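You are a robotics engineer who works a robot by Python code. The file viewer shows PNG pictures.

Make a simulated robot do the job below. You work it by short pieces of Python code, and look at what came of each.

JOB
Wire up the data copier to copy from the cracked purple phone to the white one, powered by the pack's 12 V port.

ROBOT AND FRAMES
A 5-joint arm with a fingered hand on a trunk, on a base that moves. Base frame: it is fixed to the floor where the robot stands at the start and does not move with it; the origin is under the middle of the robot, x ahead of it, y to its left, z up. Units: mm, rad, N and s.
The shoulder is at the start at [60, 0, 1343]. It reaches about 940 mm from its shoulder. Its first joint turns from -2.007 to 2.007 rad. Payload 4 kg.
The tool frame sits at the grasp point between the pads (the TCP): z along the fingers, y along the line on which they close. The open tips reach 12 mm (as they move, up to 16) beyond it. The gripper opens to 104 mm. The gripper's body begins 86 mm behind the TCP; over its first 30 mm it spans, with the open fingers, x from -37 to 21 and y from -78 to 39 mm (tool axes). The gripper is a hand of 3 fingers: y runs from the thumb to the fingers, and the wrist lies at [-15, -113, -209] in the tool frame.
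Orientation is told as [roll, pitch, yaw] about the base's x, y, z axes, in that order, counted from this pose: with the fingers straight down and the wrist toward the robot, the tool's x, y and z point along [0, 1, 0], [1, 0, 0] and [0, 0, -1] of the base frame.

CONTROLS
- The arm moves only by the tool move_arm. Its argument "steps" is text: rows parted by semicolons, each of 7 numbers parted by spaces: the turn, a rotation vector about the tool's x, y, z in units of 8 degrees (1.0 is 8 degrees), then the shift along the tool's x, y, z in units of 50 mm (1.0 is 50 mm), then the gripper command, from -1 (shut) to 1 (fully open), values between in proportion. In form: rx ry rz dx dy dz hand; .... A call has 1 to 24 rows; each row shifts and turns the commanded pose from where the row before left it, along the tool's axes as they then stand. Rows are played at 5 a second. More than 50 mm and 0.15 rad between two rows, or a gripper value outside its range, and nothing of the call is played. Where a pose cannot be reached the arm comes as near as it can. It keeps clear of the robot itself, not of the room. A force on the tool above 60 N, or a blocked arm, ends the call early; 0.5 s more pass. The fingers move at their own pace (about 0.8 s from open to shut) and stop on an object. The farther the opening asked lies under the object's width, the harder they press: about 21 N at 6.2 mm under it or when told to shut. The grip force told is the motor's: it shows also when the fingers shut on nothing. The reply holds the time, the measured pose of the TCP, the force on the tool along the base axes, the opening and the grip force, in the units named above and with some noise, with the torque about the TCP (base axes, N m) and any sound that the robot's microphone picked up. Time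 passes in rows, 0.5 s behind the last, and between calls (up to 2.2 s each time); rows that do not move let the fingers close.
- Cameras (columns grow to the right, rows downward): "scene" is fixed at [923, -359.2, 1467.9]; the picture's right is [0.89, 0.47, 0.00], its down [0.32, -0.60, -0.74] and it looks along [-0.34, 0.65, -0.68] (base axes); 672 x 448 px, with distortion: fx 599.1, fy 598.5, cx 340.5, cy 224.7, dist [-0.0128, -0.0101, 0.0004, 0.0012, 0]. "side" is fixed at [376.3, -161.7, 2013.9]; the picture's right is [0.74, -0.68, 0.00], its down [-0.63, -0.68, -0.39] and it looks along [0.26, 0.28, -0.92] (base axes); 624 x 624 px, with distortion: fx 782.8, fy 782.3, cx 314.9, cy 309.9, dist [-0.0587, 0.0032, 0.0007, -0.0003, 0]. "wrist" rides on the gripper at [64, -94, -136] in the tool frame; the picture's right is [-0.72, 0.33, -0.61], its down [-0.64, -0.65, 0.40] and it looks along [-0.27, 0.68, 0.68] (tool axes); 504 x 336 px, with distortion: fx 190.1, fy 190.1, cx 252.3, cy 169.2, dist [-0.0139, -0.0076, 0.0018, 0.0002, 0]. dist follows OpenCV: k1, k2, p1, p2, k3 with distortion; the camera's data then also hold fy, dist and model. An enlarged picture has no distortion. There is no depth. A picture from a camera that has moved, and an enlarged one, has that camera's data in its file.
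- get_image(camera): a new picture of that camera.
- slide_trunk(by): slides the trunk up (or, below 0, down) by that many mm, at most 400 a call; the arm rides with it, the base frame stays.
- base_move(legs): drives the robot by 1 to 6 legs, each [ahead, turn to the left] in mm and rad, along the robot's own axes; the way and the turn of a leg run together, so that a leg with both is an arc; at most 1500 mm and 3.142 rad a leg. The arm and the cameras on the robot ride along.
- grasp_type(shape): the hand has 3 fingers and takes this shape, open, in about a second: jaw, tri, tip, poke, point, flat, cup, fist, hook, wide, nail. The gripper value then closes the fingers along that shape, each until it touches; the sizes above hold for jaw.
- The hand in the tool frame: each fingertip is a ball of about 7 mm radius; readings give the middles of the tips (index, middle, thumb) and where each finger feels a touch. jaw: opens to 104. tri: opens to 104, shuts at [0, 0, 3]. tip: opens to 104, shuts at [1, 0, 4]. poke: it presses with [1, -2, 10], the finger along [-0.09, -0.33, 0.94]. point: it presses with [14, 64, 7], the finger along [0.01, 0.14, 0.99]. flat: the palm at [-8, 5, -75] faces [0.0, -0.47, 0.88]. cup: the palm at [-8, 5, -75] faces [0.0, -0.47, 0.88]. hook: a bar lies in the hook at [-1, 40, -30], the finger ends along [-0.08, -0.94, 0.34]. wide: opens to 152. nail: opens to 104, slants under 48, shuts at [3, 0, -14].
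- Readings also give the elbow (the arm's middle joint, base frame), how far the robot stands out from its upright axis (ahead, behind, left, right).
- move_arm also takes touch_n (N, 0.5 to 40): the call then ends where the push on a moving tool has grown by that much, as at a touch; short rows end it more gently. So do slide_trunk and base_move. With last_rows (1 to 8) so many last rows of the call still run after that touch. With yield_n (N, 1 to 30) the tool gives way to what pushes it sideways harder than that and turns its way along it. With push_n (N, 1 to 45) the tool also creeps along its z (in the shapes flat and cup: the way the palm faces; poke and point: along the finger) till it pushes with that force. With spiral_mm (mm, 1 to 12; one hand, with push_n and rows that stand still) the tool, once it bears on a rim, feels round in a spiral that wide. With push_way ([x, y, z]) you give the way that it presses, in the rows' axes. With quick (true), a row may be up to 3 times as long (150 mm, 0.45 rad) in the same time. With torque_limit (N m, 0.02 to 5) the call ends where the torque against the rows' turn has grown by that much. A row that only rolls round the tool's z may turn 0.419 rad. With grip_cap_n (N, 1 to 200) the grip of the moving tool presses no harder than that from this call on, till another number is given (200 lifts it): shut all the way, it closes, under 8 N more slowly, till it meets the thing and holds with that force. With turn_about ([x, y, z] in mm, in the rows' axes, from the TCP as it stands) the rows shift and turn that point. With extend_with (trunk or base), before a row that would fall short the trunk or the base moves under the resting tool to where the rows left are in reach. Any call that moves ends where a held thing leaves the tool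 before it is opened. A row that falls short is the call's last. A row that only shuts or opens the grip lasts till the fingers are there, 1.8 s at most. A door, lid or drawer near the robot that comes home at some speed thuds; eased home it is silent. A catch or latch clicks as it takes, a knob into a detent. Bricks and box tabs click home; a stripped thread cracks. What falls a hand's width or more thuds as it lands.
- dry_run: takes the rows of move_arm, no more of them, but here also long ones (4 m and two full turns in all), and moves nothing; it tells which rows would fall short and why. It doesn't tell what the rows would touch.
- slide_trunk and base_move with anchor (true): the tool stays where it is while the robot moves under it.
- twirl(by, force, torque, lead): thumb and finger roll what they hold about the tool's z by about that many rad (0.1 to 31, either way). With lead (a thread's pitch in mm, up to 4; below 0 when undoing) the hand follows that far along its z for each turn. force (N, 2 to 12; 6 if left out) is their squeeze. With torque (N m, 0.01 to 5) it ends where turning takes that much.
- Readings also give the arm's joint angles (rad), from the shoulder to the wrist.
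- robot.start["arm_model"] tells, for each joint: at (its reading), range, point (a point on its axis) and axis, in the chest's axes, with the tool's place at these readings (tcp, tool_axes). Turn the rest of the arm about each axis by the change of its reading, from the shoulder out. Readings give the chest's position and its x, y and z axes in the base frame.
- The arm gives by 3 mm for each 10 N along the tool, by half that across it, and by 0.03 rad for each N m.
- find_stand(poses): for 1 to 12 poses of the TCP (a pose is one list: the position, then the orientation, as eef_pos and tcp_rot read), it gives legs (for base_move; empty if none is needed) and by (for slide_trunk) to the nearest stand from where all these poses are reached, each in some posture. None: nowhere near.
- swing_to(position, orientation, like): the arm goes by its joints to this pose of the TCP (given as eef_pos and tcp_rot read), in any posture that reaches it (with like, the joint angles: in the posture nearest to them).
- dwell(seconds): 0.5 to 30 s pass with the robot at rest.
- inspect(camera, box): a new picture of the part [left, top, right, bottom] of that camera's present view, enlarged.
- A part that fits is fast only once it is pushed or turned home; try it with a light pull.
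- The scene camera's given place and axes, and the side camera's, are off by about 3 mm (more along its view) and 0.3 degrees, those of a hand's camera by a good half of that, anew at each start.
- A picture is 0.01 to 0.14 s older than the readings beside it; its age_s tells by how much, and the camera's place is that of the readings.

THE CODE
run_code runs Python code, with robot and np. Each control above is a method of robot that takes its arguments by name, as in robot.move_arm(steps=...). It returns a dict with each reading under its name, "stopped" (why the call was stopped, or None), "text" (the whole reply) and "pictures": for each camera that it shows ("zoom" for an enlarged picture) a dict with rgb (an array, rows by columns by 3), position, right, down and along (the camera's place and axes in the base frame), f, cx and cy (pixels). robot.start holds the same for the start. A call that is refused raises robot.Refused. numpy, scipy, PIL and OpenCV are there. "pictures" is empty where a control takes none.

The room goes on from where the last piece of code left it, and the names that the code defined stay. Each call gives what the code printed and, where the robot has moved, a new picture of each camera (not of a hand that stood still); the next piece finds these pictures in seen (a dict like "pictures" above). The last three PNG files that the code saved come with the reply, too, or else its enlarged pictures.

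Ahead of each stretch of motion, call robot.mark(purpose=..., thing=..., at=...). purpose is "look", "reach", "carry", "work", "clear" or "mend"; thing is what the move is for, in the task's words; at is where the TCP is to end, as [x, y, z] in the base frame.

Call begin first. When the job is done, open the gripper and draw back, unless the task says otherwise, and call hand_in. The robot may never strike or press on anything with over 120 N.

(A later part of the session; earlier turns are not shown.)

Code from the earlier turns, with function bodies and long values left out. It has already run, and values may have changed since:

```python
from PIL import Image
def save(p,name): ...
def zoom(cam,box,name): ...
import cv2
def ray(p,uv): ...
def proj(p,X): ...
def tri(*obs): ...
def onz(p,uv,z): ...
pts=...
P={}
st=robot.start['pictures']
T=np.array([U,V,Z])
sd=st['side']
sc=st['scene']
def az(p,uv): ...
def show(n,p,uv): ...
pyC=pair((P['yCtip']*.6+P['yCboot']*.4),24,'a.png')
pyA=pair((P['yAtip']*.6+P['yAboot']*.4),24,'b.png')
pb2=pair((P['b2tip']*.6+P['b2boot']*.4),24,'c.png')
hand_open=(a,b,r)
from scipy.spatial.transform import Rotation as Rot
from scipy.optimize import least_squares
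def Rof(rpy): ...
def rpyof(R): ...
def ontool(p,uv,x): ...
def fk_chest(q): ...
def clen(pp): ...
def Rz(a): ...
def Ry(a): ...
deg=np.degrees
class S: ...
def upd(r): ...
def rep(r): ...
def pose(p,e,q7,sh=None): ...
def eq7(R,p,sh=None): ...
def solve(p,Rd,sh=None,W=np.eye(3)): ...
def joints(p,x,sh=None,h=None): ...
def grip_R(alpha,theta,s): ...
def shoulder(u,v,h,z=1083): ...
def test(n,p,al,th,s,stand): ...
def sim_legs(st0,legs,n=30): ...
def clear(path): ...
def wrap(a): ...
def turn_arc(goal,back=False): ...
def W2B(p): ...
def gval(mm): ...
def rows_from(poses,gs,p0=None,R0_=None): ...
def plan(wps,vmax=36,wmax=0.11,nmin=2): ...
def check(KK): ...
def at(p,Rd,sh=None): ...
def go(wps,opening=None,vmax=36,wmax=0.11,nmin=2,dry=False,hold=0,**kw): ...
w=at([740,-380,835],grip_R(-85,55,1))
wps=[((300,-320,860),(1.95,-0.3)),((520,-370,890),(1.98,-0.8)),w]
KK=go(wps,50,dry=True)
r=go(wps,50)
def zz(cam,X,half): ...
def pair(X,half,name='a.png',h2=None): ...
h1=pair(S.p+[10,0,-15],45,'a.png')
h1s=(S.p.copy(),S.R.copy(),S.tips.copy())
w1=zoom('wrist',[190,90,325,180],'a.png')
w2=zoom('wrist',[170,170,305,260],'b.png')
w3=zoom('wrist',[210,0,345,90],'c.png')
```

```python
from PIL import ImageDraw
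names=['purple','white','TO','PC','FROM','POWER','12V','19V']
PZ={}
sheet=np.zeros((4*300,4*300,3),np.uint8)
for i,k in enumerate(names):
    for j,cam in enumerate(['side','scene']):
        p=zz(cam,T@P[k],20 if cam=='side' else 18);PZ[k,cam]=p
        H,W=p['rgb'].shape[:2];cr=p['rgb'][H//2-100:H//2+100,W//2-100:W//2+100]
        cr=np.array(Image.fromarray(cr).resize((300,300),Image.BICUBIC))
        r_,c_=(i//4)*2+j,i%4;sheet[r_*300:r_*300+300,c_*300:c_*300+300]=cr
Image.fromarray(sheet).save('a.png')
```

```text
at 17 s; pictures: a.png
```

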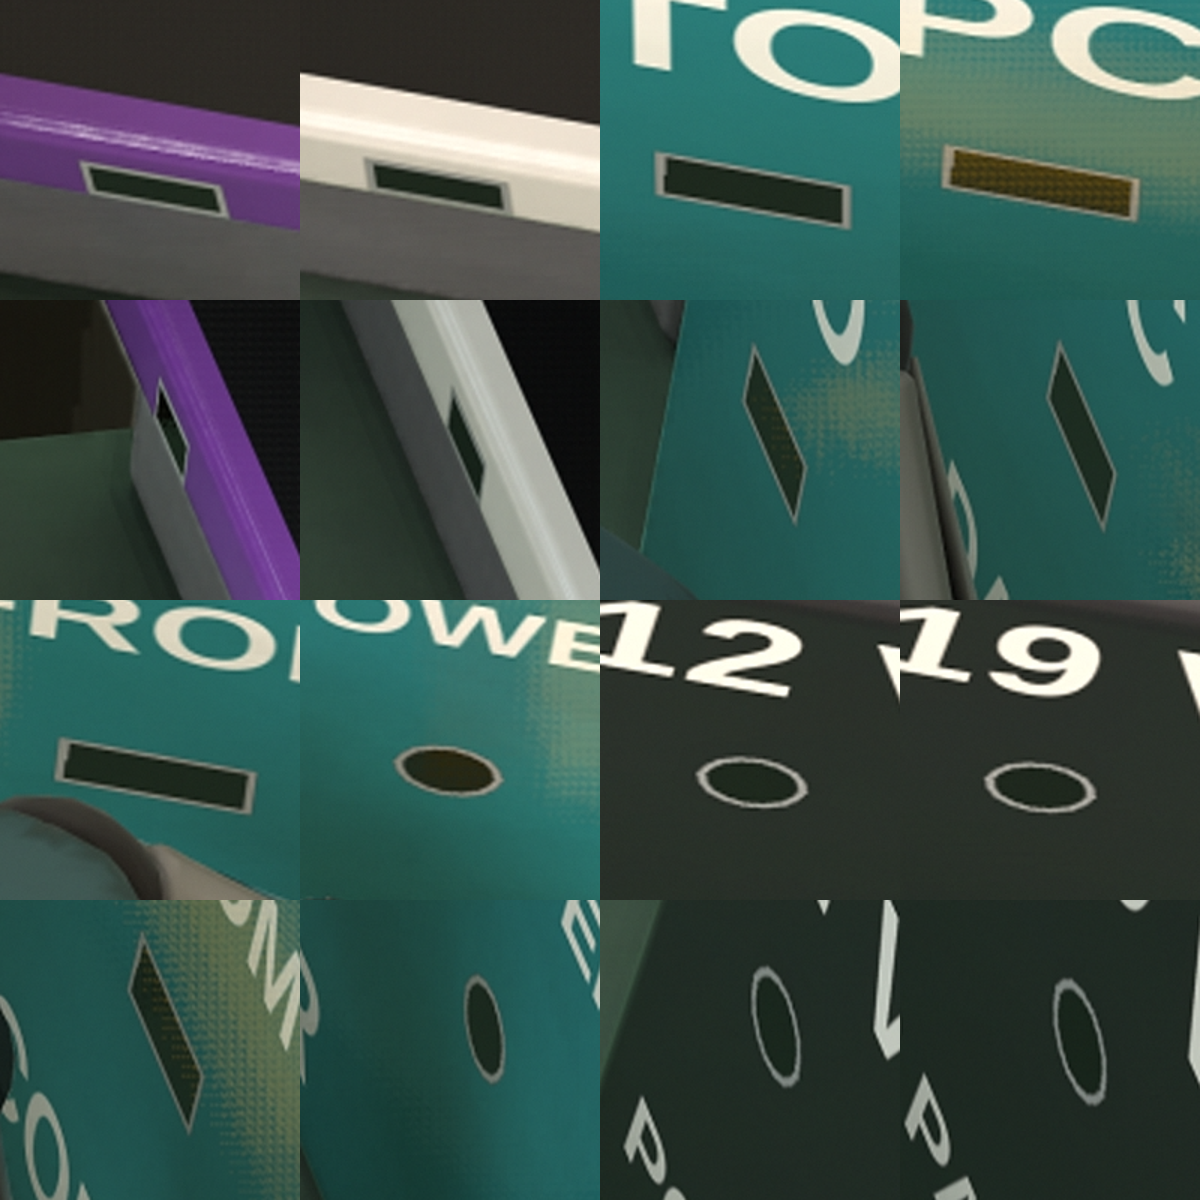

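```python
pc={('purple','side'):(154.7,189.5),('white','side'):(139,185),('TO','side'):(153.2,190.5),('PC','side'):(140.8,183),('FROM','side'):(155.8,176),('POWER','side'):(148.5,171),('12V','side'):(152.5,182.5),('19V','side'):(140.5,187),
('purple','scene'):(171.8,131.8),('white','scene'):(167,147.3),('TO','scene'):(174.8,133.8),('PC','scene'):(181.3,136),('FROM','scene'):(166.3,133.5),('POWER','scene'):(184.5,129),('12V','scene'):(176,127),('19V','scene'):(180,142)}
def camof(p):
    if np.allclose(p['position'],sd['position']): return 'side'
    if np.allclose(p['position'],sc['position']): return 'scene'
    return 'wrist'
CAL={c:np.zeros(6) for c in ('side','scene','wrist')}
def fix(p,cal=None):
    """camera data with the correction applied, in the table frame"""
    c=(cal or CAL)[camof(p)];M=T@np.array([p['right'],p['down'],p['along']]).T
    u_,_,vt=np.linalg.svd(M);M=u_@vt
    q={k:v for k,v in p.items() if k!='rgb'};q['position']=T@np.array(p['position'])+M@c[:3];M=M@Rot.from_rotvec(c[3:]/1000).as_matrix()
    q['right'],q['down'],q['along']=M.T;return q
def lite(p): return {k:v for k,v in p.items() if k!='rgb'}
OB=[]  # (picture, uv, name or known point, sigma mm)
for (k,cam),uv in pc.items():
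    p=PZ[k,cam];H,W=p['rgb'].shape[:2];OB.append((lite(p),(W//2-100+uv[0]/1.5,H//2-100+uv[1]/1.5),k,0.15))
for k in ['scrTL','scrTR','scrBL','scrBR','crack']:
    for p,uv in pts[k]: OB.append((lite(p),uv,k,0.4))
for p,uv,k in [(w1,(289.5,94.5),'FROM'),(w1,(264.5,232),'POWER'),(w2,(305.5,123),'12V'),(w2,(295.5,182.5),'19V'),(w3,(246,242),'PC')]: OB.append((lite(p),uv,k,0.3))
ti=h1s[0]+h1s[1]@np.array([0.5,32.4,3.9]);tt=h1s[0]+h1s[1]@np.array([0,-32.8,3.7])
for p,uv,X,s_ in [(h1[0],(324,221),ti,.7),(h1[0],(307,467),tt,.7),(h1[1],(1047-624,181),ti,.7),(h1[1],(814-624,228),tt,.7),(w2,(314,51),ti,.7),(w2,(211,252),tt,1.)]: OB.append((lite(p),uv,X,s_))
ho=hand_open;ph=T@np.array(ho[2]['eef_pos']);Rh=T@Rof(ho[2]['tcp_rot'])
for p,uv,X in [(ho[0],(526,245),[0.5,58,2.2]),(ho[0],(289,386),[0,-59,2]),(ho[1],(408,118),[0.5,58,2.2])]: OB.append((lite(p),uv,ph+Rh@np.array(X),1.0))
PTS={k:T@P[k] for k in P}
def BA():
    ks=sorted({o[2] for o in OB if isinstance(o[2],str)})
    def un(x): return {c:x[6*i:6*i+6] for i,c in enumerate(('side','scene','wrist'))},{k:x[18+3*i:21+3*i] for i,k in enumerate(ks)}
    def f(x):
        cal,X=un(x);e=[]
        for p,uv,k,s_ in OB:
            q=fix(p,cal);Y=X[k] if isinstance(k,str) else k
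            e+=list((proj(q,Y)-uv)*((Y-q['position'])@q['along'])/q['f']/s_)
        for c,s_ in (('side',1),('scene',1),('wrist',.6)): e+=list(cal[c]/(s_*np.array([2,2,3.5,3.5,3.5,3.5])))
        zs=np.array([X[k][2] for k in names]);e+=list((zs-zs.mean())/np.array([.4,.4]+[.15]*6))
        zs=np.array([X[k][2] for k in ks if k[:3]=='scr']);e+=list((zs-zs.mean())/.2)
        return np.array(e)
    s_=least_squares(f,np.concatenate([CAL[c] for c in ('side','scene','wrist')]+[PTS[k] for k in ks]))
    cal,X=un(s_.x);CAL.update(cal);PTS.update(X);print('cost',2*s_.cost,len(s_.fun),CAL)
    print(s_.fun[:2*len(OB)].reshape(-1,2).T)
    for k in names: print(k,X[k])
BA()
def tri2(*o): return tri(*[(fix(p),uv) for p,uv in o])
for k in pts:
    if 'tip' in k or 'boot' in k: PTS[k],e=tri2(*pts[k]);print(k,PTS[k],e)
```

```text
cost 22.844781052740828 110 {'side': array([-0.2 ,  0.94, -2.35,  3.07,  1.7 ,  0.84]), 'scene': array([0.09, 0.59, 2.2 , 0.07, 0.18, 3.81]), 'wrist': array([-0.06, -0.38,  0.65,  1.16, -1.08, -0.29])}
[[-0.01 -0.03  0.17  0.29  0.14  0.04 -0.07 -0.17 -0.04 -0.05 -0.25 -0.09 -0.14 -0.11  0.02 -0.04 -0.    0.14 -0.13  0.22  0.26 -0.02 -0.26  0.27
  -0.    0.02 -0.51 -0.    0.09 -0.42  0.23 -0.41 -0.33  0.44  0.44 -0.05  2.07  0.93  0.99 -1.13]
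 [-0.06 -0.07 -0.23  0.03 -0.21 -0.16  0.   -0.01  0.05  0.09 -0.08 -0.21 -0.29 -0.06  0.06  0.32  0.17 -0.11  0.22  0.01  0.09 -0.39  0.23  0.17
   0.02 -0.01  0.25  0.18  0.03 -0.42 -0.17  0.17  0.89  0.44  0.73 -1.05  1.66  0.23 -0.11  1.63]]
purple [812.62 -29.19 825.78]
white [ 812.13 -129.29  825.8 ]
TO [ 811.43 -230.39  825.76]
PC [ 811.13 -276.43  825.75]
FROM [ 810.91 -322.45  825.77]
POWER [ 810.59 -368.44  825.76]
12V [ 810.01 -459.45  825.78]
19V [ 809.73 -499.44  825.85]
b1tip [654.66 -31.96 787.09] [0.11, 0.11]
b1boot [680.99 -69.79 786.82] [0.41, 0.41]
b2tip [580.61 -79.58 786.92] [0.01, 0.01]
b2boot [ 602.01 -120.09  786.38] [0.08, 0.08]
yCtip [ 777.34 -404.87  784.99] [0.11, 0.11]
yCboot [ 777.42 -361.29  786.08] [0.17, 0.17]
yAtip [ 688.5  -408.87  785.1 ] [0.26, 0.26]
yAboot [ 683.88 -362.93  786.46] [0.22, 0.22]
rCtip [ 581.04 -252.87  784.55] [0.0, 0.0]
rCboot [ 564.98 -292.81  784.47] [0.25, 0.25]
rAtip [ 665.3  -284.76  785.46] [0.02, 0.02]
rAboot [ 648.   -327.2   784.99] [0.0, 0.0]
at 17 s; pictures: none, as the robot has not moved
```

```python
from scipy.spatial import ConvexHull
def mask(rgb,col):
    h=cv2.cvtColor(cv2.GaussianBlur(rgb,(3,3),0),cv2.COLOR_RGB2HSV).astype(int);H,Sa,Va=h[...,0],h[...,1],h[...,2]
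    if col=='y': m=(H>15)&(H<33)&(Sa>130)&(Va>45)
    if col=='r': m=((H<9)|(H>170))&(Sa>110)&(Va>35)
    if col=='b': m=(H>100)&(H<122)&(Sa>110)&(Va>35)
    return cv2.morphologyEx(m.astype(np.uint8),cv2.MORPH_CLOSE,np.ones((3,3),np.uint8))
def projN(q,X):
    d=X-q['position'];z=d@q['along'];return np.stack([q['cx']+q['f']*(d@q['right'])/z,q['cy']+q['f']*(d@q['down'])/z],1)
SG=np.array([[a,b,c] for a in(-1,1) for b in(-1,1) for c in(-1,1)])
def plugR(ang): return Rot.from_euler('xyz',[ang[2],-ang[1],ang[0]],degrees=True).as_matrix()   # yaw, nose-up pitch, roll
def sdist(q,c,Rp,dim,xy):
    L,W,H,rr=dim;X=c+(SG*(np.array([L,W,H])/2-rr))@Rp.T;uv=projN(q,X);sc_=q['f']/((c-q['position'])@q['along'])
    hv=uv[ConvexHull(uv).vertices];a=hv;b=np.roll(hv,-1,0);ab=b-a
    t=np.clip(((xy[:,None]-a)*ab).sum(2)/(ab*ab).sum(1),0,1);d=np.linalg.norm(xy[:,None]-a-t[...,None]*ab,axis=2).min(1)
    cr=ab[None,:,0]*(xy[:,None,1]-a[None,:,1])-ab[None,:,1]*(xy[:,None,0]-a[None,:,0]);ins=(cr>0).all(1)
    return np.where(ins,-d,d)/sc_-rr
def contour(p,col):
    cs,_=cv2.findContours(mask(p['rgb'],col),cv2.RETR_LIST,cv2.CHAIN_APPROX_NONE)
    cs=[c[:,0] for c in cs if len(c)>25]
    return np.concatenate(cs).astype(float)[::2] if cs else np.zeros((0,2))
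DIM={'C':[27,12.5,8,1.3],'A':[28,17,9,1.3],'B':[28,12,12,1.3]};TIP={'C':(7,8.3,2.6),'A':(10,12,4.5),'B':(9,5.5,5.5)}
def fitplug(pics,col,kind,c,ang,freedim=False,flat=False,clicks=(),gates=(2.5,1.2,.6,.5),prior=None):
    Q=[fix(p) for p in pics];C=[contour(p,col) for p in pics];x=np.array([*c,*ang,*DIM[kind]],float);x0=x.copy()
    for gate in gates:
        sel=[xy[np.abs(sdist(q,x[:3],plugR(x[3:6]),x[6:],xy))<gate] if len(xy) else xy for q,xy in zip(Q,C)]
        def f(x):
            Rp=plugR(x[3:6]);e=[sdist(q,x[:3],Rp,x[6:],xy) for q,xy in zip(Q,sel) if len(xy)]
            for i,uv,loc in clicks:
                X=x[:3]+Rp@np.array(loc,float);e.append(np.repeat((projN(Q[i],X[None])[0]-uv)*((X-Q[i]['position'])@Q[i]['along'])/Q[i]['f'],25))
            e.append((x[6:]-x0[6:])*(0.01 if freedim else 1e3));e.append(x[4:6]*(1e2 if flat else 0.01))
            if prior is not None: e.append(prior(x))
            return np.concatenate(e)
        s_=least_squares(f,x,loss='soft_l1',f_scale=0.12);x=s_.x
    print('c',x[:3],'yaw/pitch/roll',x[3:6],'dim',x[6:] if freedim else '', 'n',[len(s) for s in sel],'rms',np.sqrt(np.mean(s_.fun**2)).round(2))
    return x
def overlay(pics,x,kind,name='a.png',extra=()):
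    ims=[]
    for p in pics:
        q=fix(p);im=p['rgb'].copy();Rp=plugR(x[3:6]);L,W,H,rr=x[6:];tl,tw,th=TIP[kind]
        yy,xx=np.mgrid[:im.shape[0]:1,:im.shape[1]:1];xy=np.stack([xx.ravel(),yy.ravel()],1).astype(float)
        d=sdist(q,x[:3],Rp,x[6:],xy).reshape(xx.shape);cs,_=cv2.findContours((d<0).astype(np.uint8),cv2.RETR_LIST,cv2.CHAIN_APPROX_NONE)
        for c_ in cs:
            for u_,v_ in c_[::4,0]: im[v_,u_]=255
        for X in [x[:3]+Rp@(np.array([L/2+tl/2,0,0])+s*np.array([tl,tw,th])/2) for s in SG]+[x[:3]+Rp@[L/2+tl,0,0]]:
            cv2.circle(im,tuple(int(round(t)) for t in projN(q,X[None])[0]),1,(255,0,255),-1)
        for X in extra: cv2.drawMarker(im,tuple(int(round(t)) for t in projN(q,np.array(X)[None])[0]),(0,255,255),cv2.MARKER_CROSS,9,1)
        ims.append(im)
    H=max(i.shape[0] for i in ims);Image.fromarray(np.hstack([np.pad(i,((0,H-i.shape[0]),(0,0),(0,0))) for i in ims])).save(name)
def guess(k):
    d=PTS[k+'tip']-PTS[k+'boot'];return (PTS[k+'tip']+PTS[k+'boot'])/2,[deg(np.arctan2(d[1],d[0])),0,0]
xyC=fitplug(pyC,'y','C',*guess('yC'),freedim=True,flat=True);overlay(pyC,xyC,'C','a.png')
xyA=fitplug(pyA,'y','A',*guess('yA'),freedim=True,flat=True);overlay(pyA,xyA,'A','b.png')
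xb2=fitplug(pb2,'b','B',*guess('b2'),freedim=True,flat=True);overlay(pb2,xb2,'B','c.png')
```

```text
c [ 777.47 -384.1   784.78] yaw/pitch/roll [-91.19   0.    -0.  ] dim [28.07 12.84  8.25  2.09] n [269, 201] rms 0.08
c [ 686.22 -385.51  784.77] yaw/pitch/roll [-85.04   0.     0.  ] dim [27.96 16.7   9.62  2.07] n [310, 217] rms 0.09
c [591.12 -99.95 786.5 ] yaw/pitch/roll [118.22  -0.    -0.  ] dim [27.84 11.99 11.69  2.14] n [277, 156] rms 0.11
at 17 s; pictures: a.png, b.png, c.png
```

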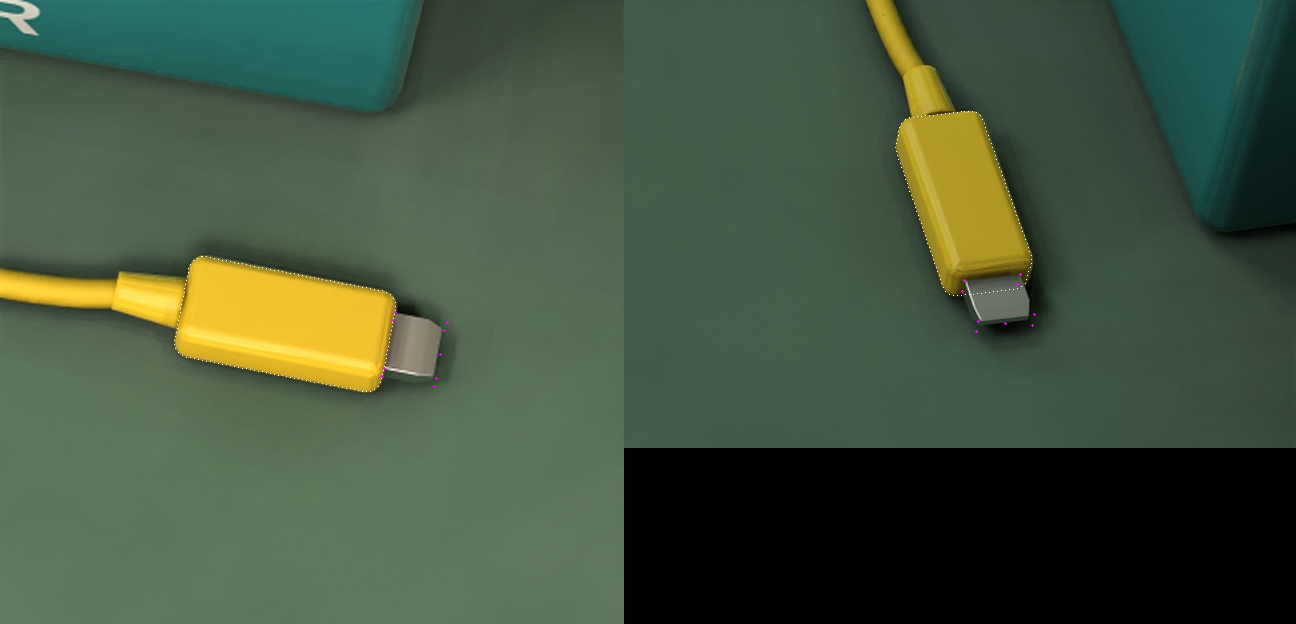

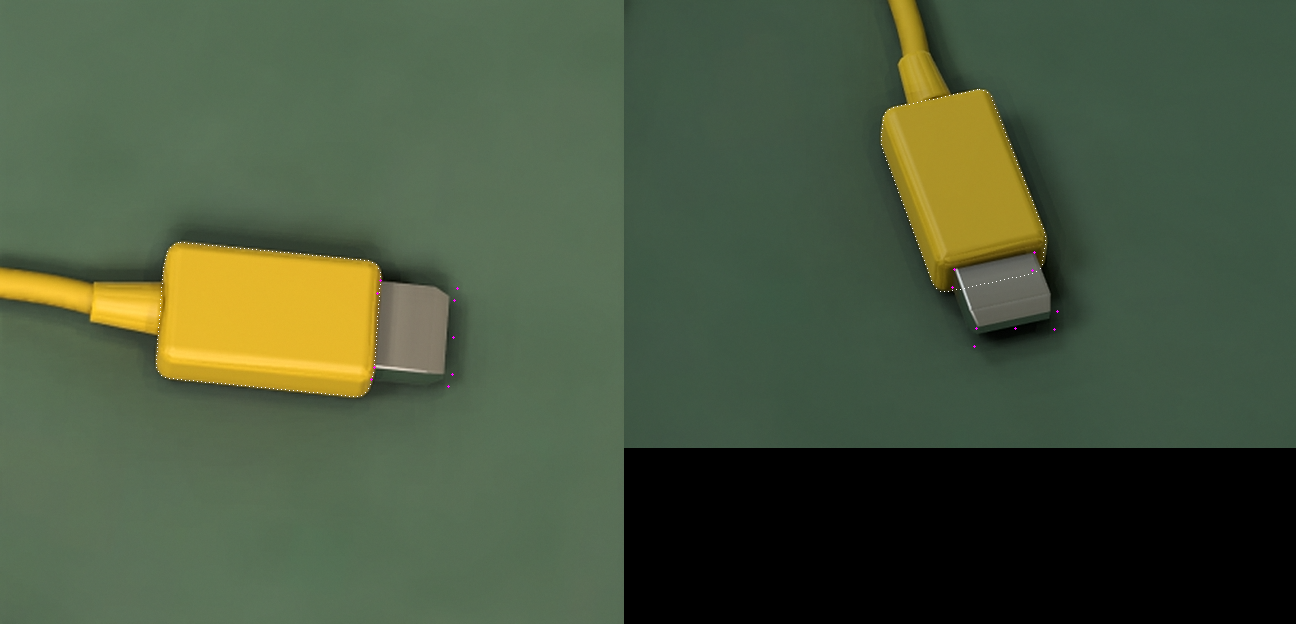

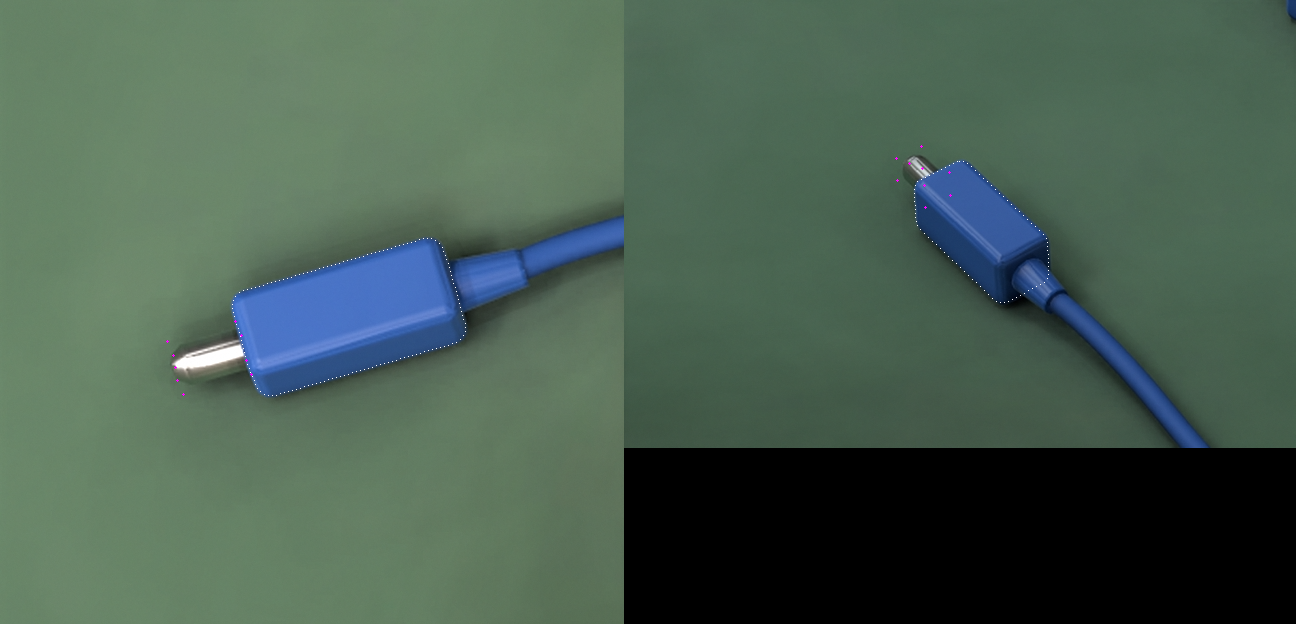

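```python
DIM={'C':[28,12.85,8.4,2.1],'A':[28,16.8,9.65,2.1],'B':[27.9,11.9,11.8,2.1]};TIP={'C':(6.5,8.3,2.6),'A':(9.3,12,4.5),'B':(9,5.5,5.5)}
for n,u1,u2 in [('idx DIP cap',(293,174),(1061-624,116)),('mid PIP cap',(266,151),(1038-624,46)),('mid DIP cap',(246,266),(931-624,63)),('th IP cap',(254,456),(783-624,148)),('th nail',(321,496),(797-624,250)),('idx nail',(352,208),(1069-624,192))]:
    X,e=tri2((h1[0],u1),(h1[1],u2));print(n,X,h1s[1].T@(X-h1s[0]),e)
q=fix(h1[0])
for n,uv,x in [('palm top',(85,58),-18),('idx PIP top',(205,98),2),('mid PIP top',(262,121),-17)]:
    o,d=ray(q,uv);o=h1s[1].T@(o-h1s[0]);d=h1s[1].T@d;X=o+d*(x-o[0])/d[0];print(n,X,h1s[0]+h1s[1]@X)
a=pair(S.p+[30,40,20],40,'a.png')
```

```text
idx DIP cap [ 775.79 -370.82  847.04] [ -6.89  37.19 -12.19] [0.24, 0.24]
mid PIP cap [ 769.33 -363.42  868.45] [-19.8   31.44 -31.03] [0.41, 0.41]
mid DIP cap [ 740.4  -363.4   866.64] [-16.9    2.62 -32.1 ] [0.01, 0.01]
th IP cap [ 699.85 -372.91  851.33] [ -7.91 -38.63 -18.44] [0.02, 0.02]
th nail [ 701.13 -390.42  830.96] [ -1.42 -38.92   7.65] [0.22, 0.22]
idx nail [ 775.03 -386.36  835.02] [-5.99 35.06  7.33] [0.07, 0.07]
palm top [-18.    37.01 -84.47] [ 770.93 -318.45  897.86]
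idx PIP top [  2.    52.38 -33.55] [ 788.95 -347.01  852.15]
mid PIP top [-17.    40.84 -30.7 ] [ 778.58 -361.26  865.99]
at 17 s; pictures: a.png
```

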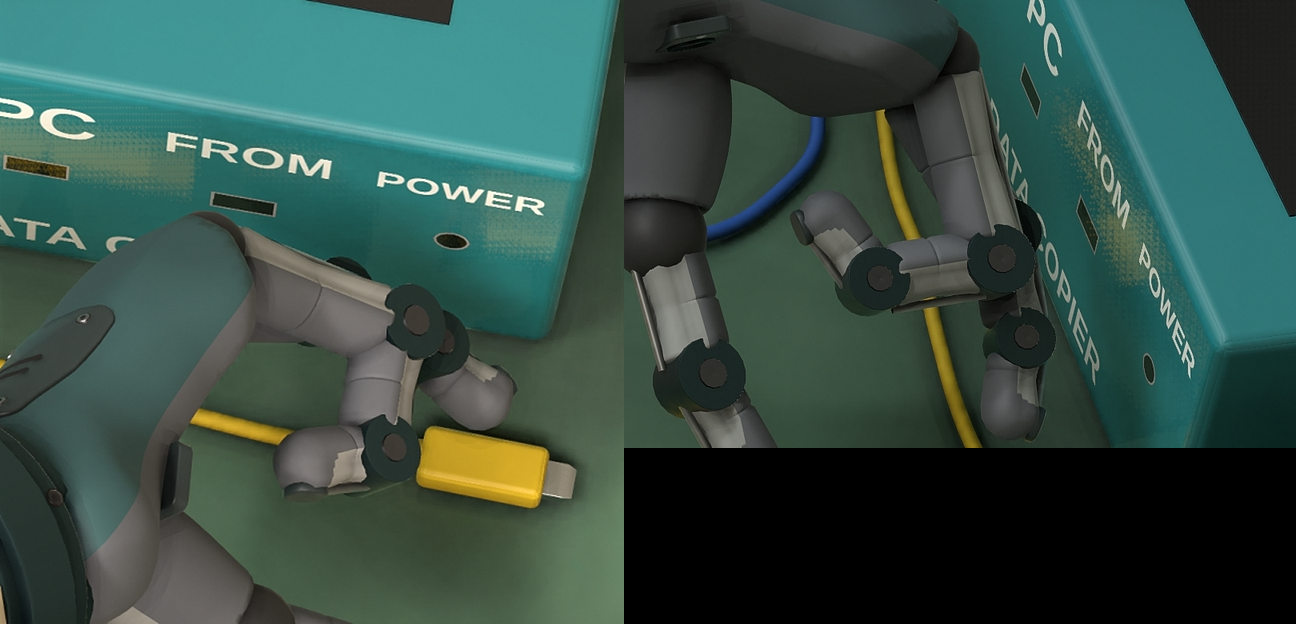

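```python
robot.mark(purpose="reach",thing="yellow cable's small plug",at=W2B([754,-378.5,790]))
Rd=grip_R(-84,55,1)
r=go([at([753,-378.5,812],Rd),at([754,-378.5,792],Rd)],65,vmax=12)
h2=pair(S.p+[10,0,0],38,'a.png');print(S.p+S.R@S.tips[0],S.p+S.R@S.tips[2])
w1=zoom('wrist',[185,130,320,260],'b.png')
```

```text
lean off [-0.06  0.05 -0.14]
   lean off [-0.04  0.04 -0.1 ]
rows 6 qmin [-1.64  1.2   0.85 -0.13 -1.17] qmax [-1.63  1.32  0.97 -0.11 -1.17] Dmax 663 ok
t 18.4 stop None | p [ 755.4  -377.34  792.7 ] F [-0.5 -0.   0.5] open 66.7 grip 0.0 tips [0.5, 40.2, 4.2] [-0.1, -40.9, 3.1]
   base [ 179.59  245.66 1046.4 ] -135.41 q [-1.64  1.32  0.    0.85  0.   -0.13 -1.18] {"joints allow a turn about the tool's z of": [0.0, 0.0]}
   miss [1.4  1.16 0.7 ] [-0.08 -0.05  0.07]
[ 795.71 -376.3   789.89] [ 714.99 -384.18  791.01]
at 18 s; pictures: scene, wrist, side, a.png, b.png
```

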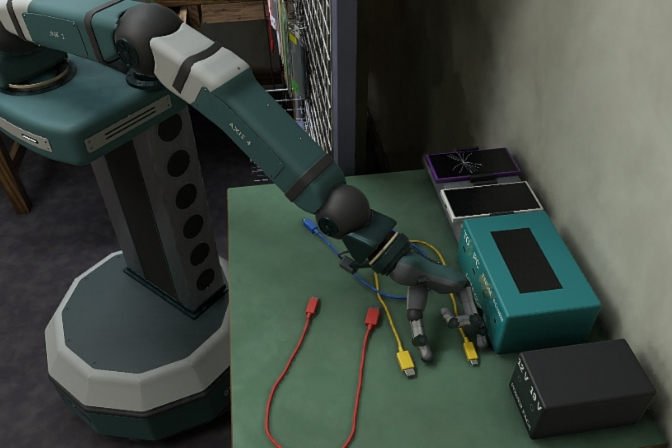

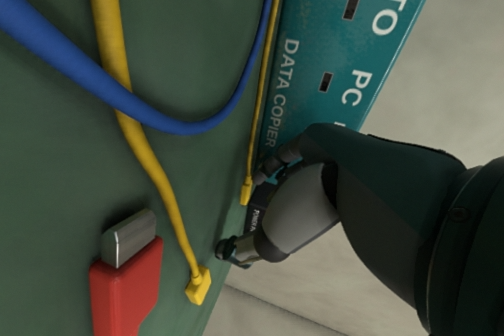

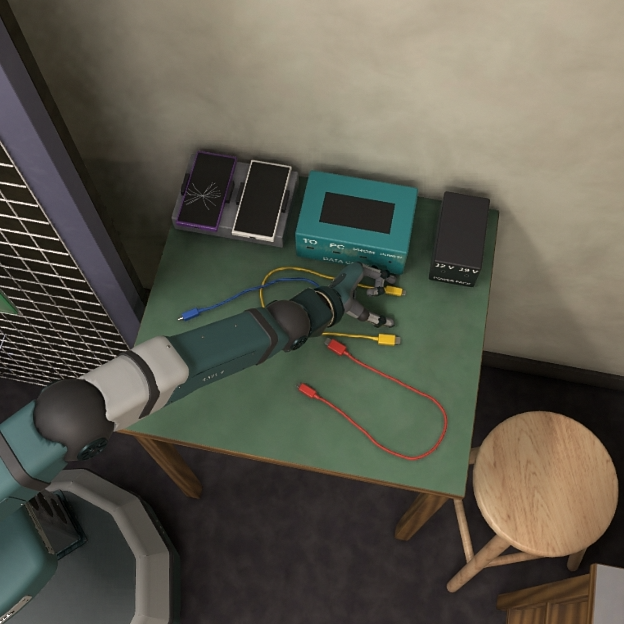

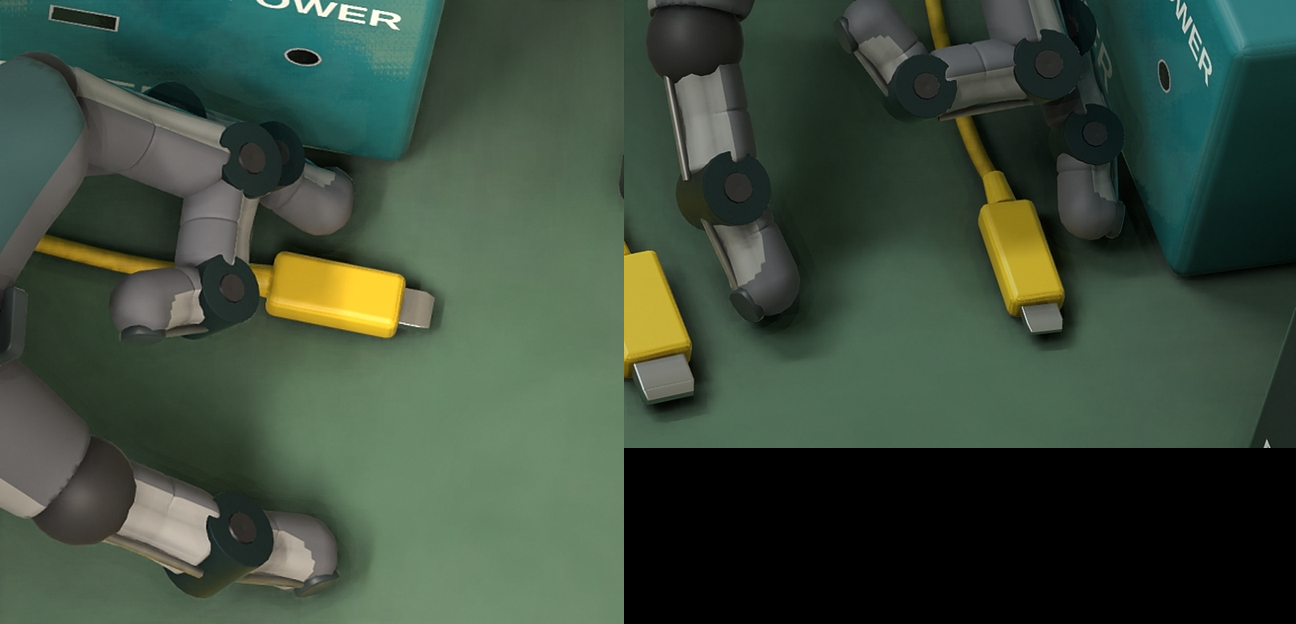

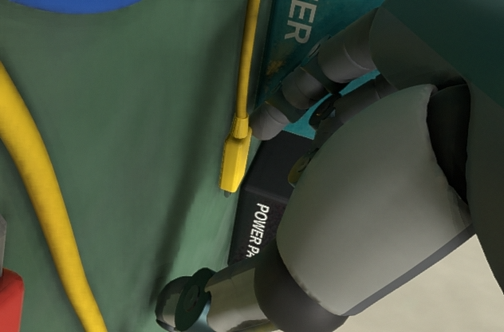

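```python
for n,u1,u2 in [('idx',(322,203),(1089-624,208)),('th',(305,548),(767-624,283))]: print(n,tri2((h2[0],u1),(h2[1],u2)))
def line(d,n,opening=None,hold=0,keep=None,**kw):
    """straight shift d (table frame) in n rows; the orientation stays as near as the arm allows"""
    Rd=S.R if keep is None else keep;p0=S.p.copy();d=np.array(d,float);poses=[]
    x0=np.array(eq7(S.R,S.p));Rs=pose(S.p,*x0)[0];x1=solve(p0+d,Rd if keep is not None else Rs)[0]
    for i in range(1,n+1):
        p=p0+d*i/n;poses.append((p,pose(p,*(x0+(x1-x0)*i/n))[0]))
    poses+= [poses[-1]]*hold
    if opening is not None: S.g=gval(opening)
    r=robot.move_arm(steps=rows_from(poses,[S.g]*len(poses),p0,Rs),**kw);rep(r);print('   went',S.p-p0);return r
r=line([-1,-1.5,-5],7,touch_n=2);print(r['text']);print(S.p+S.R@S.tips[0],S.p+S.R@S.tips[2])
```

```text
idx (array([ 794.89, -377.98,  791.71]), [0.14, 0.14])
th (array([ 716.03, -386.44,  791.79]), [0.36, 0.36])
t 20.2 stop stopped in row 6: the force on the tool changed by as much as was asked; the commanded pose now lies on the row's line, as far along as the tool got | p [ 754.45 -378.63  788.6 ] F [ 1.13 -0.83  1.8 ] open 66.3 grip 0.0 tips [-0.4, 39.0, 3.8] [-1.3, -39.7, 3.5]
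   base [ 179.57  245.8  1046.4 ] -135.41 q [-1.64  1.33  0.    0.85  0.   -0.13 -1.18] {'touch': [None, None, [3.4, -45.0, 11.6]], "joints allow a turn about the tool's z of": [0.0, 0.0], 'stopped in row 6': "the force on the tool changed by as much as was asked; the commanded pose now lies on the row's line, as far along as the tool got"}
   went [-0.95 -1.29 -4.1 ]
time: 20.2
eef_pos: [832.0, 142.6, 788.6]
tcp_rot: [-0.965, 0.002, 0.739]
contact_force: [1.4, 0.0, 1.8]
torque: [-0.06, 0.08, -0.02]
opening: 66.3
grip_force: 0.0
shape: tip
fingertips: [[-0.4, 39.0, 3.8], [-8.3, -3.5, -46.7], [-1.3, -39.7, 3.5]]
touch: [-, -, [3.4, -45.0, 11.6]]
joint angles: [-1.639, 1.328, 0.0, 0.846, 0.0, -0.131, -1.176]
elbow: [325.8, 213.2, 1091.6]
joints allow a turn about the tool's z of: [0.0, 0.0]
trunk travel left (down, up): [-560.0, 430.0]
robot x, y, heading: [0.4, 307.0, -1.725]
stands out: [286.0, 286.0, 887.0, 326.0]
chest position: [-1.2, 304.4, 1046.4]
chest axes: [[-0.1571, -0.9876, 0.0001], [0.9876, -0.1571, -0.0002], [0.0002, 0.0, 1.0]]
stopped in row 6: the force on the tool changed by as much as was asked; the commanded pose now lies on the row's line, as far along as the tool got
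[ 793.59 -377.91  786.69] [ 715.34 -386.35  787.76]
at 20 s; pictures: scene, wrist, side
```

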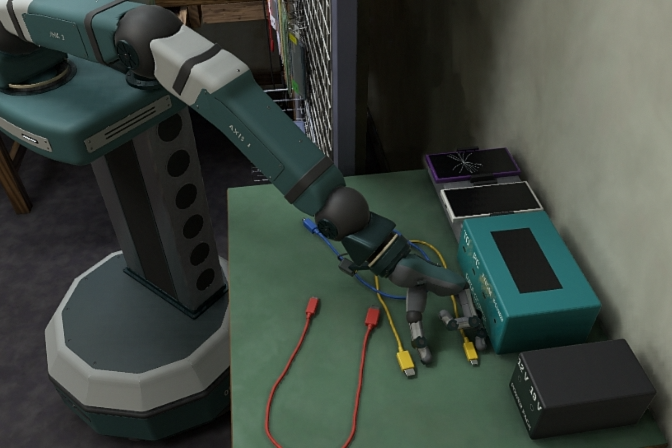

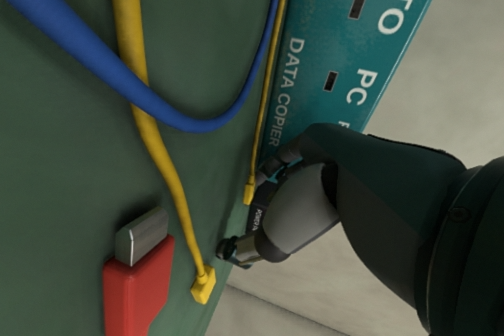

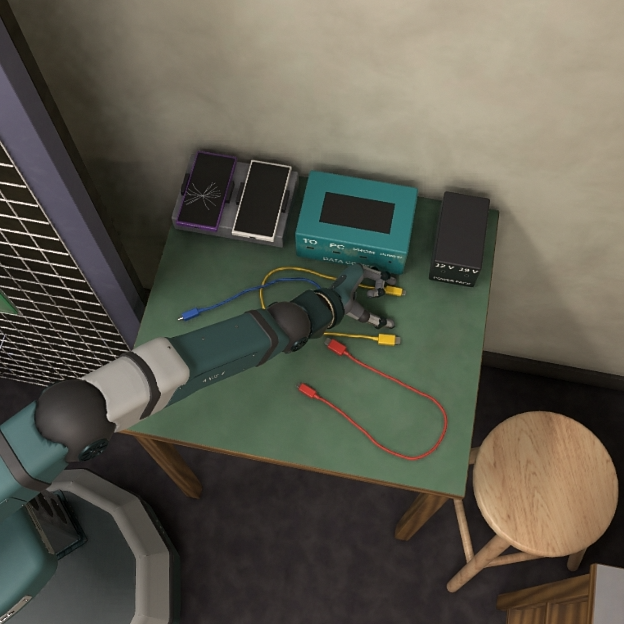

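```python
robot.mark(purpose="reach",thing="yellow cable's small plug",at=W2B([758,-379,789]))
r=line([3,0,0.7],4,opening=21,hold=4,grip_cap_n=5);print(r.get('touch'))
h3=pair(S.p+[5,0,0],30,'a.png');print(S.p+S.R@S.tips[0],S.p+S.R@S.tips[2])
```

```text
t 22.4 stop stopped in row 8: the held thing left the tool; the commanded pose is now the measured one | p [ 755.87 -380.42  790.  ] F [0.26 0.18 0.9 ] open 20.0 grip 0.0 tips [0.4, 18.0, 4.4] [-0.5, -18.1, 3.2]
   base [ 179.59  245.66 1046.4 ] -135.41 q [-1.64  1.34  0.    0.83  0.   -0.12 -1.18] {'mean force': [-0.36, -0.06, 0.66], 'touch': [None, None, [3.0, -21.2, 11.9]], "joints allow a turn about the tool's z of": [0.0, 0.0], 'stopped in row 8': 'the held thing left the tool; the commanded pose is now the measured one'}
   went [ 1.42 -1.79  1.4 ]
[None, None, [3.0, -21.2, 11.9]]
[ 774.12 -381.89  787.16] [ 738.17 -385.21  788.59]
at 22 s; pictures: scene, wrist, side, a.png
```

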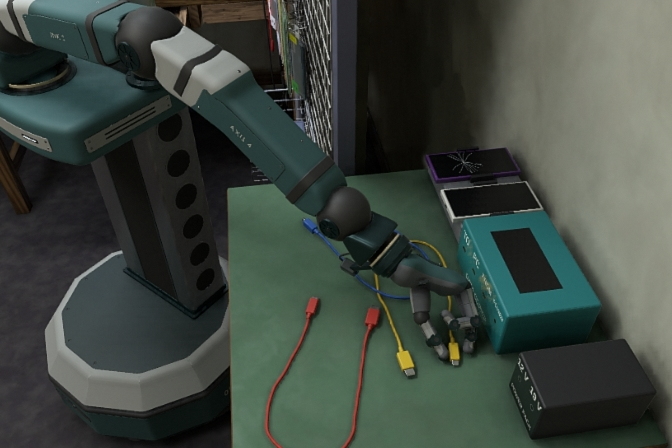

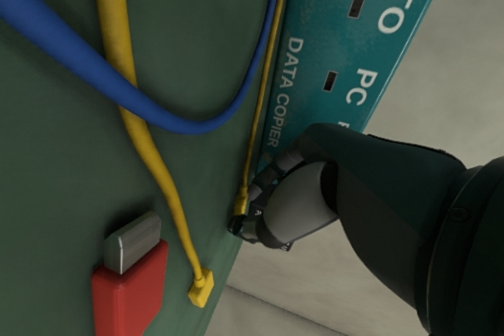

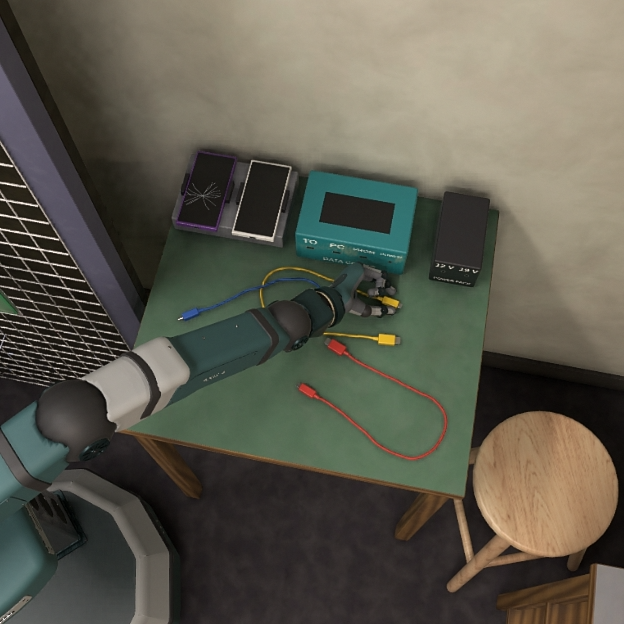

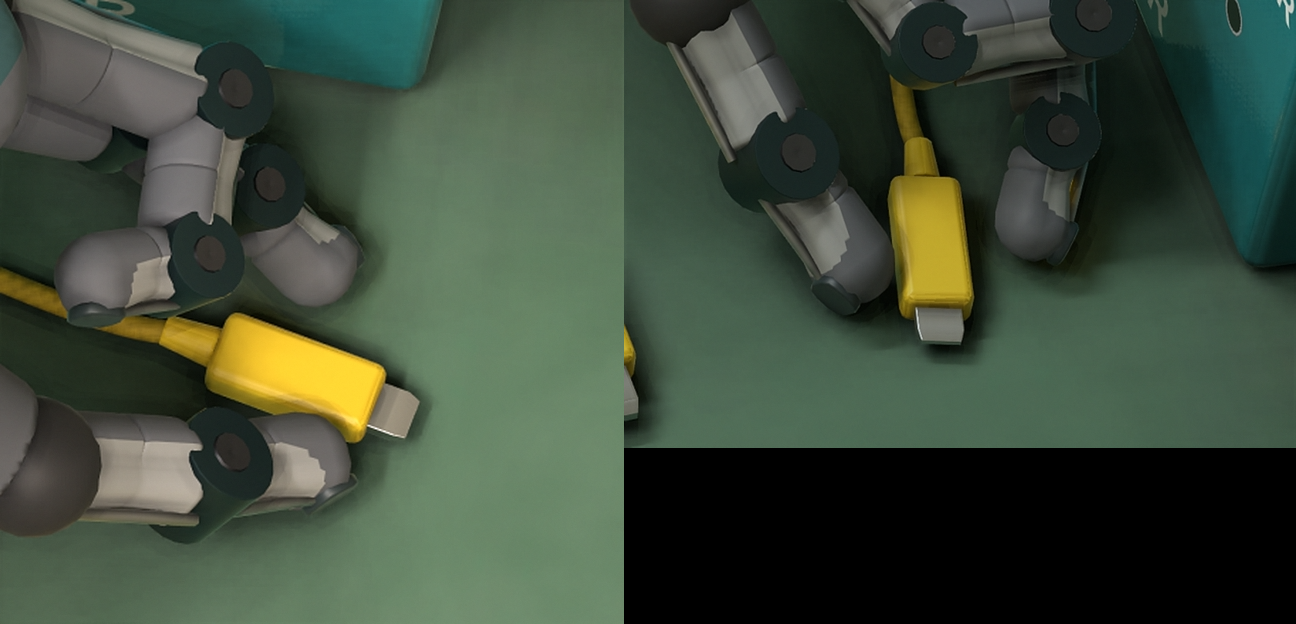

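```python
for n,u1,u2 in [('idx',(315,262),(1033-624,224)),('th',(305,459),(853-624,266))]: print(n,tri2((h3[0],u1),(h3[1],u2)))
x=fitplug(h3,'y','C',[753,-383,784.7],[-103,0,0]);overlay(h3,x,'C','a.png')
```

```text
idx (array([ 774.58, -381.47,  788.17]), [0.26, 0.26])
th (array([ 739.4 , -385.2 ,  787.99]), [0.15, 0.15])
c [ 755.29 -381.27  784.71] yaw/pitch/roll [-101.23    0.39   -0.04] dim  n [182, 152] rms 0.12
at 22 s; pictures: a.png
```

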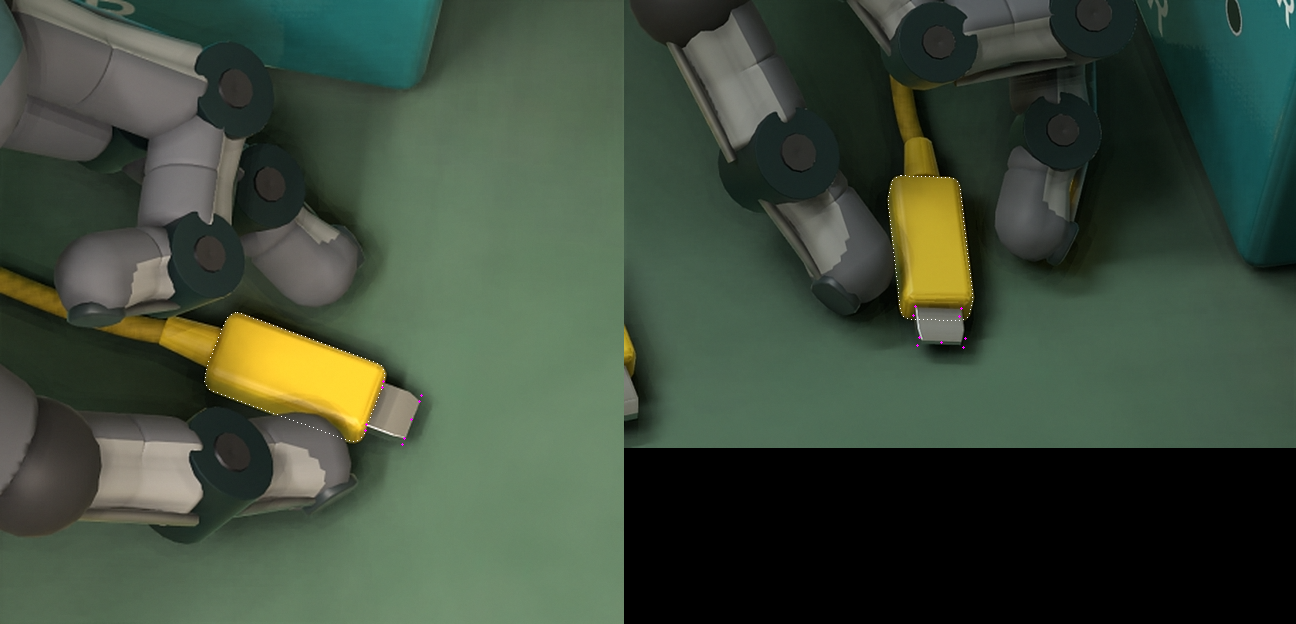

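```python
r=line([-1,3,0.2],2,opening=0,hold=5,grip_cap_n=12);print(r.get('touch'))
h3=pair(S.p+[0,0,-3],28,'a.png')
x=fitplug(h3,'y','C',[755,-381,784.7],[-95,0,0]);overlay(h3,x,'C','a.png',extra=[S.p+S.R@S.tips[0],S.p+S.R@S.tips[2]])
```

```text
t 24.2 stop None | p [ 754.46 -377.27  790.3 ] F [-0.32 -0.26  0.2 ] open 11.3 grip 4.7 tips [1.1, 11.7, 4.9] [0.3, -12.2, 1.4]
   base [ 179.59  245.66 1046.4 ] -135.41 q [-1.64  1.32  0.    0.86  0.   -0.14 -1.17] {'mean force': [0.01, -0.01, 0.02], 'touch': [[0.5, 6.8, 2.8], None, [-0.7, -6.6, 2.5]], "joints allow a turn about the tool's z of": [0.0, 0.0]}
   went [-1.41  3.15  0.3 ]
[[0.5, 6.8, 2.8], None, [-0.7, -6.6, 2.5]]
c [ 755.98 -378.33  785.51] yaw/pitch/roll [-93.92  -0.05  -6.66] dim  n [134, 106] rms 0.13
at 24 s; pictures: scene, wrist, side, a.png
```

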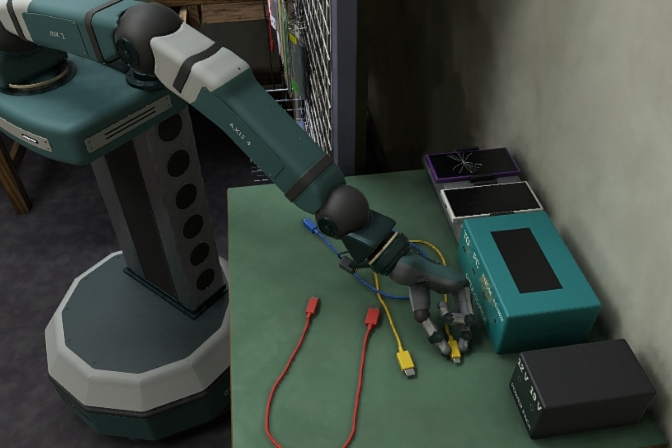

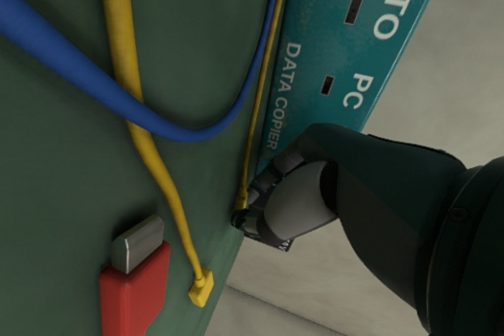

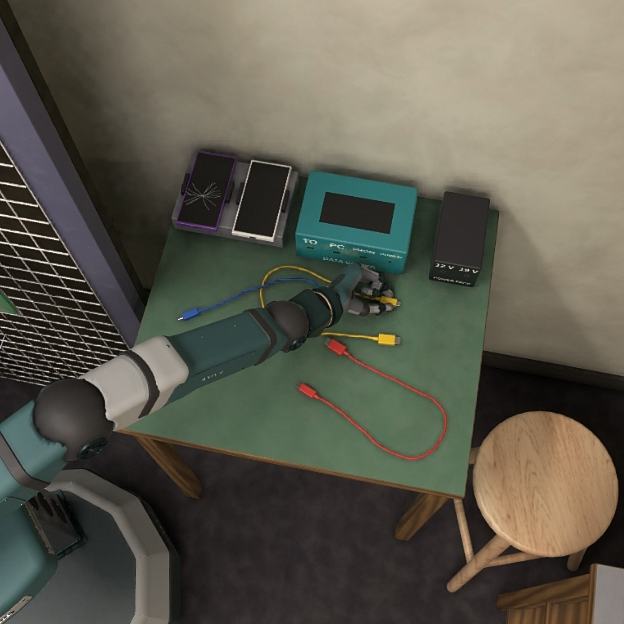

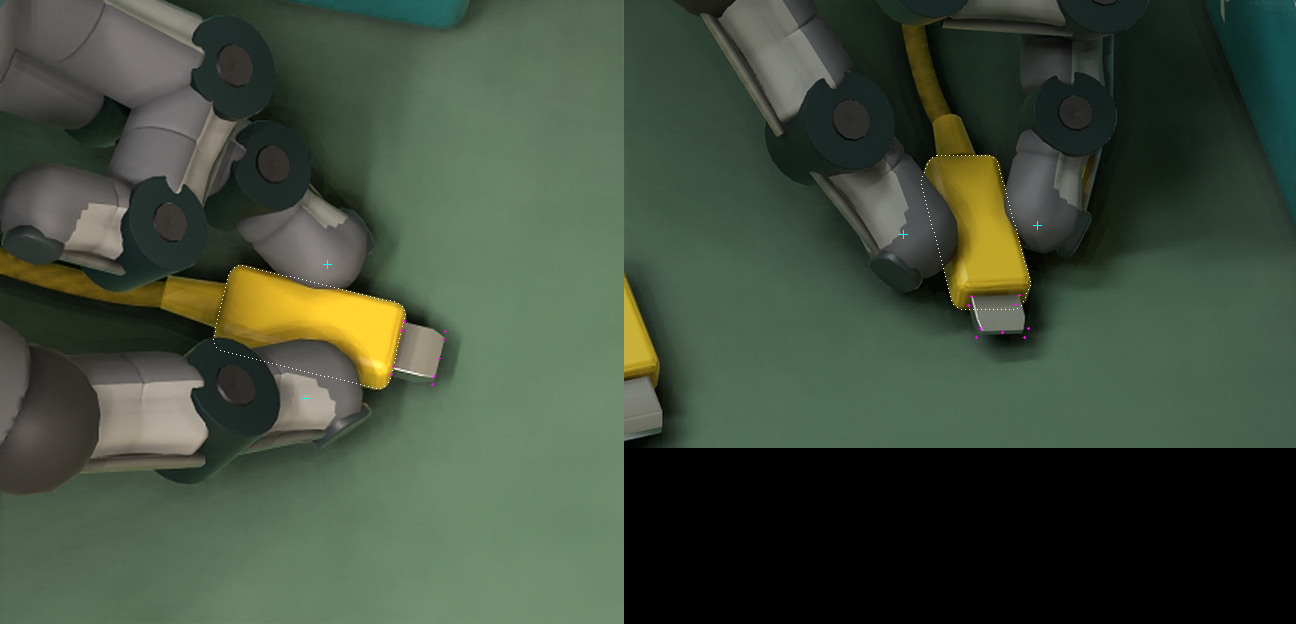

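```python
r=rep(robot.dwell(seconds=1.0))
h3=pair(S.p+[0,0,-3],28,'a.png')
x=fitplug(h3,'y','C',x[:3],x[3:6]);overlay(h3,x,'C','a.png',extra=[S.p+S.R@S.tips[0],S.p+S.R@S.tips[2]])
w1=zoom('wrist',[200,170,284,250],'b.png')
```

```text
t 25.2 stop None | p [ 754.46 -377.27  790.3 ] F [-0.22 -0.46  0.1 ] open 11.3 grip 5.7 tips [1.1, 11.7, 4.9] [0.3, -12.2, 1.4]
   base [ 179.59  245.66 1046.4 ] -135.41 q [-1.64  1.32  0.    0.86  0.   -0.14 -1.17] {'mean force': [0.15, -0.1, -0.03], 'touch': [[0.7, 6.3, 2.9], None, [-1.6, -6.4, 3.1]]}
c [ 755.86 -378.33  786.45] yaw/pitch/roll [-94.04  -0.1  -22.9 ] dim  n [124, 100] rms 0.18
at 25 s; pictures: scene, wrist, side, a.png, b.png
```

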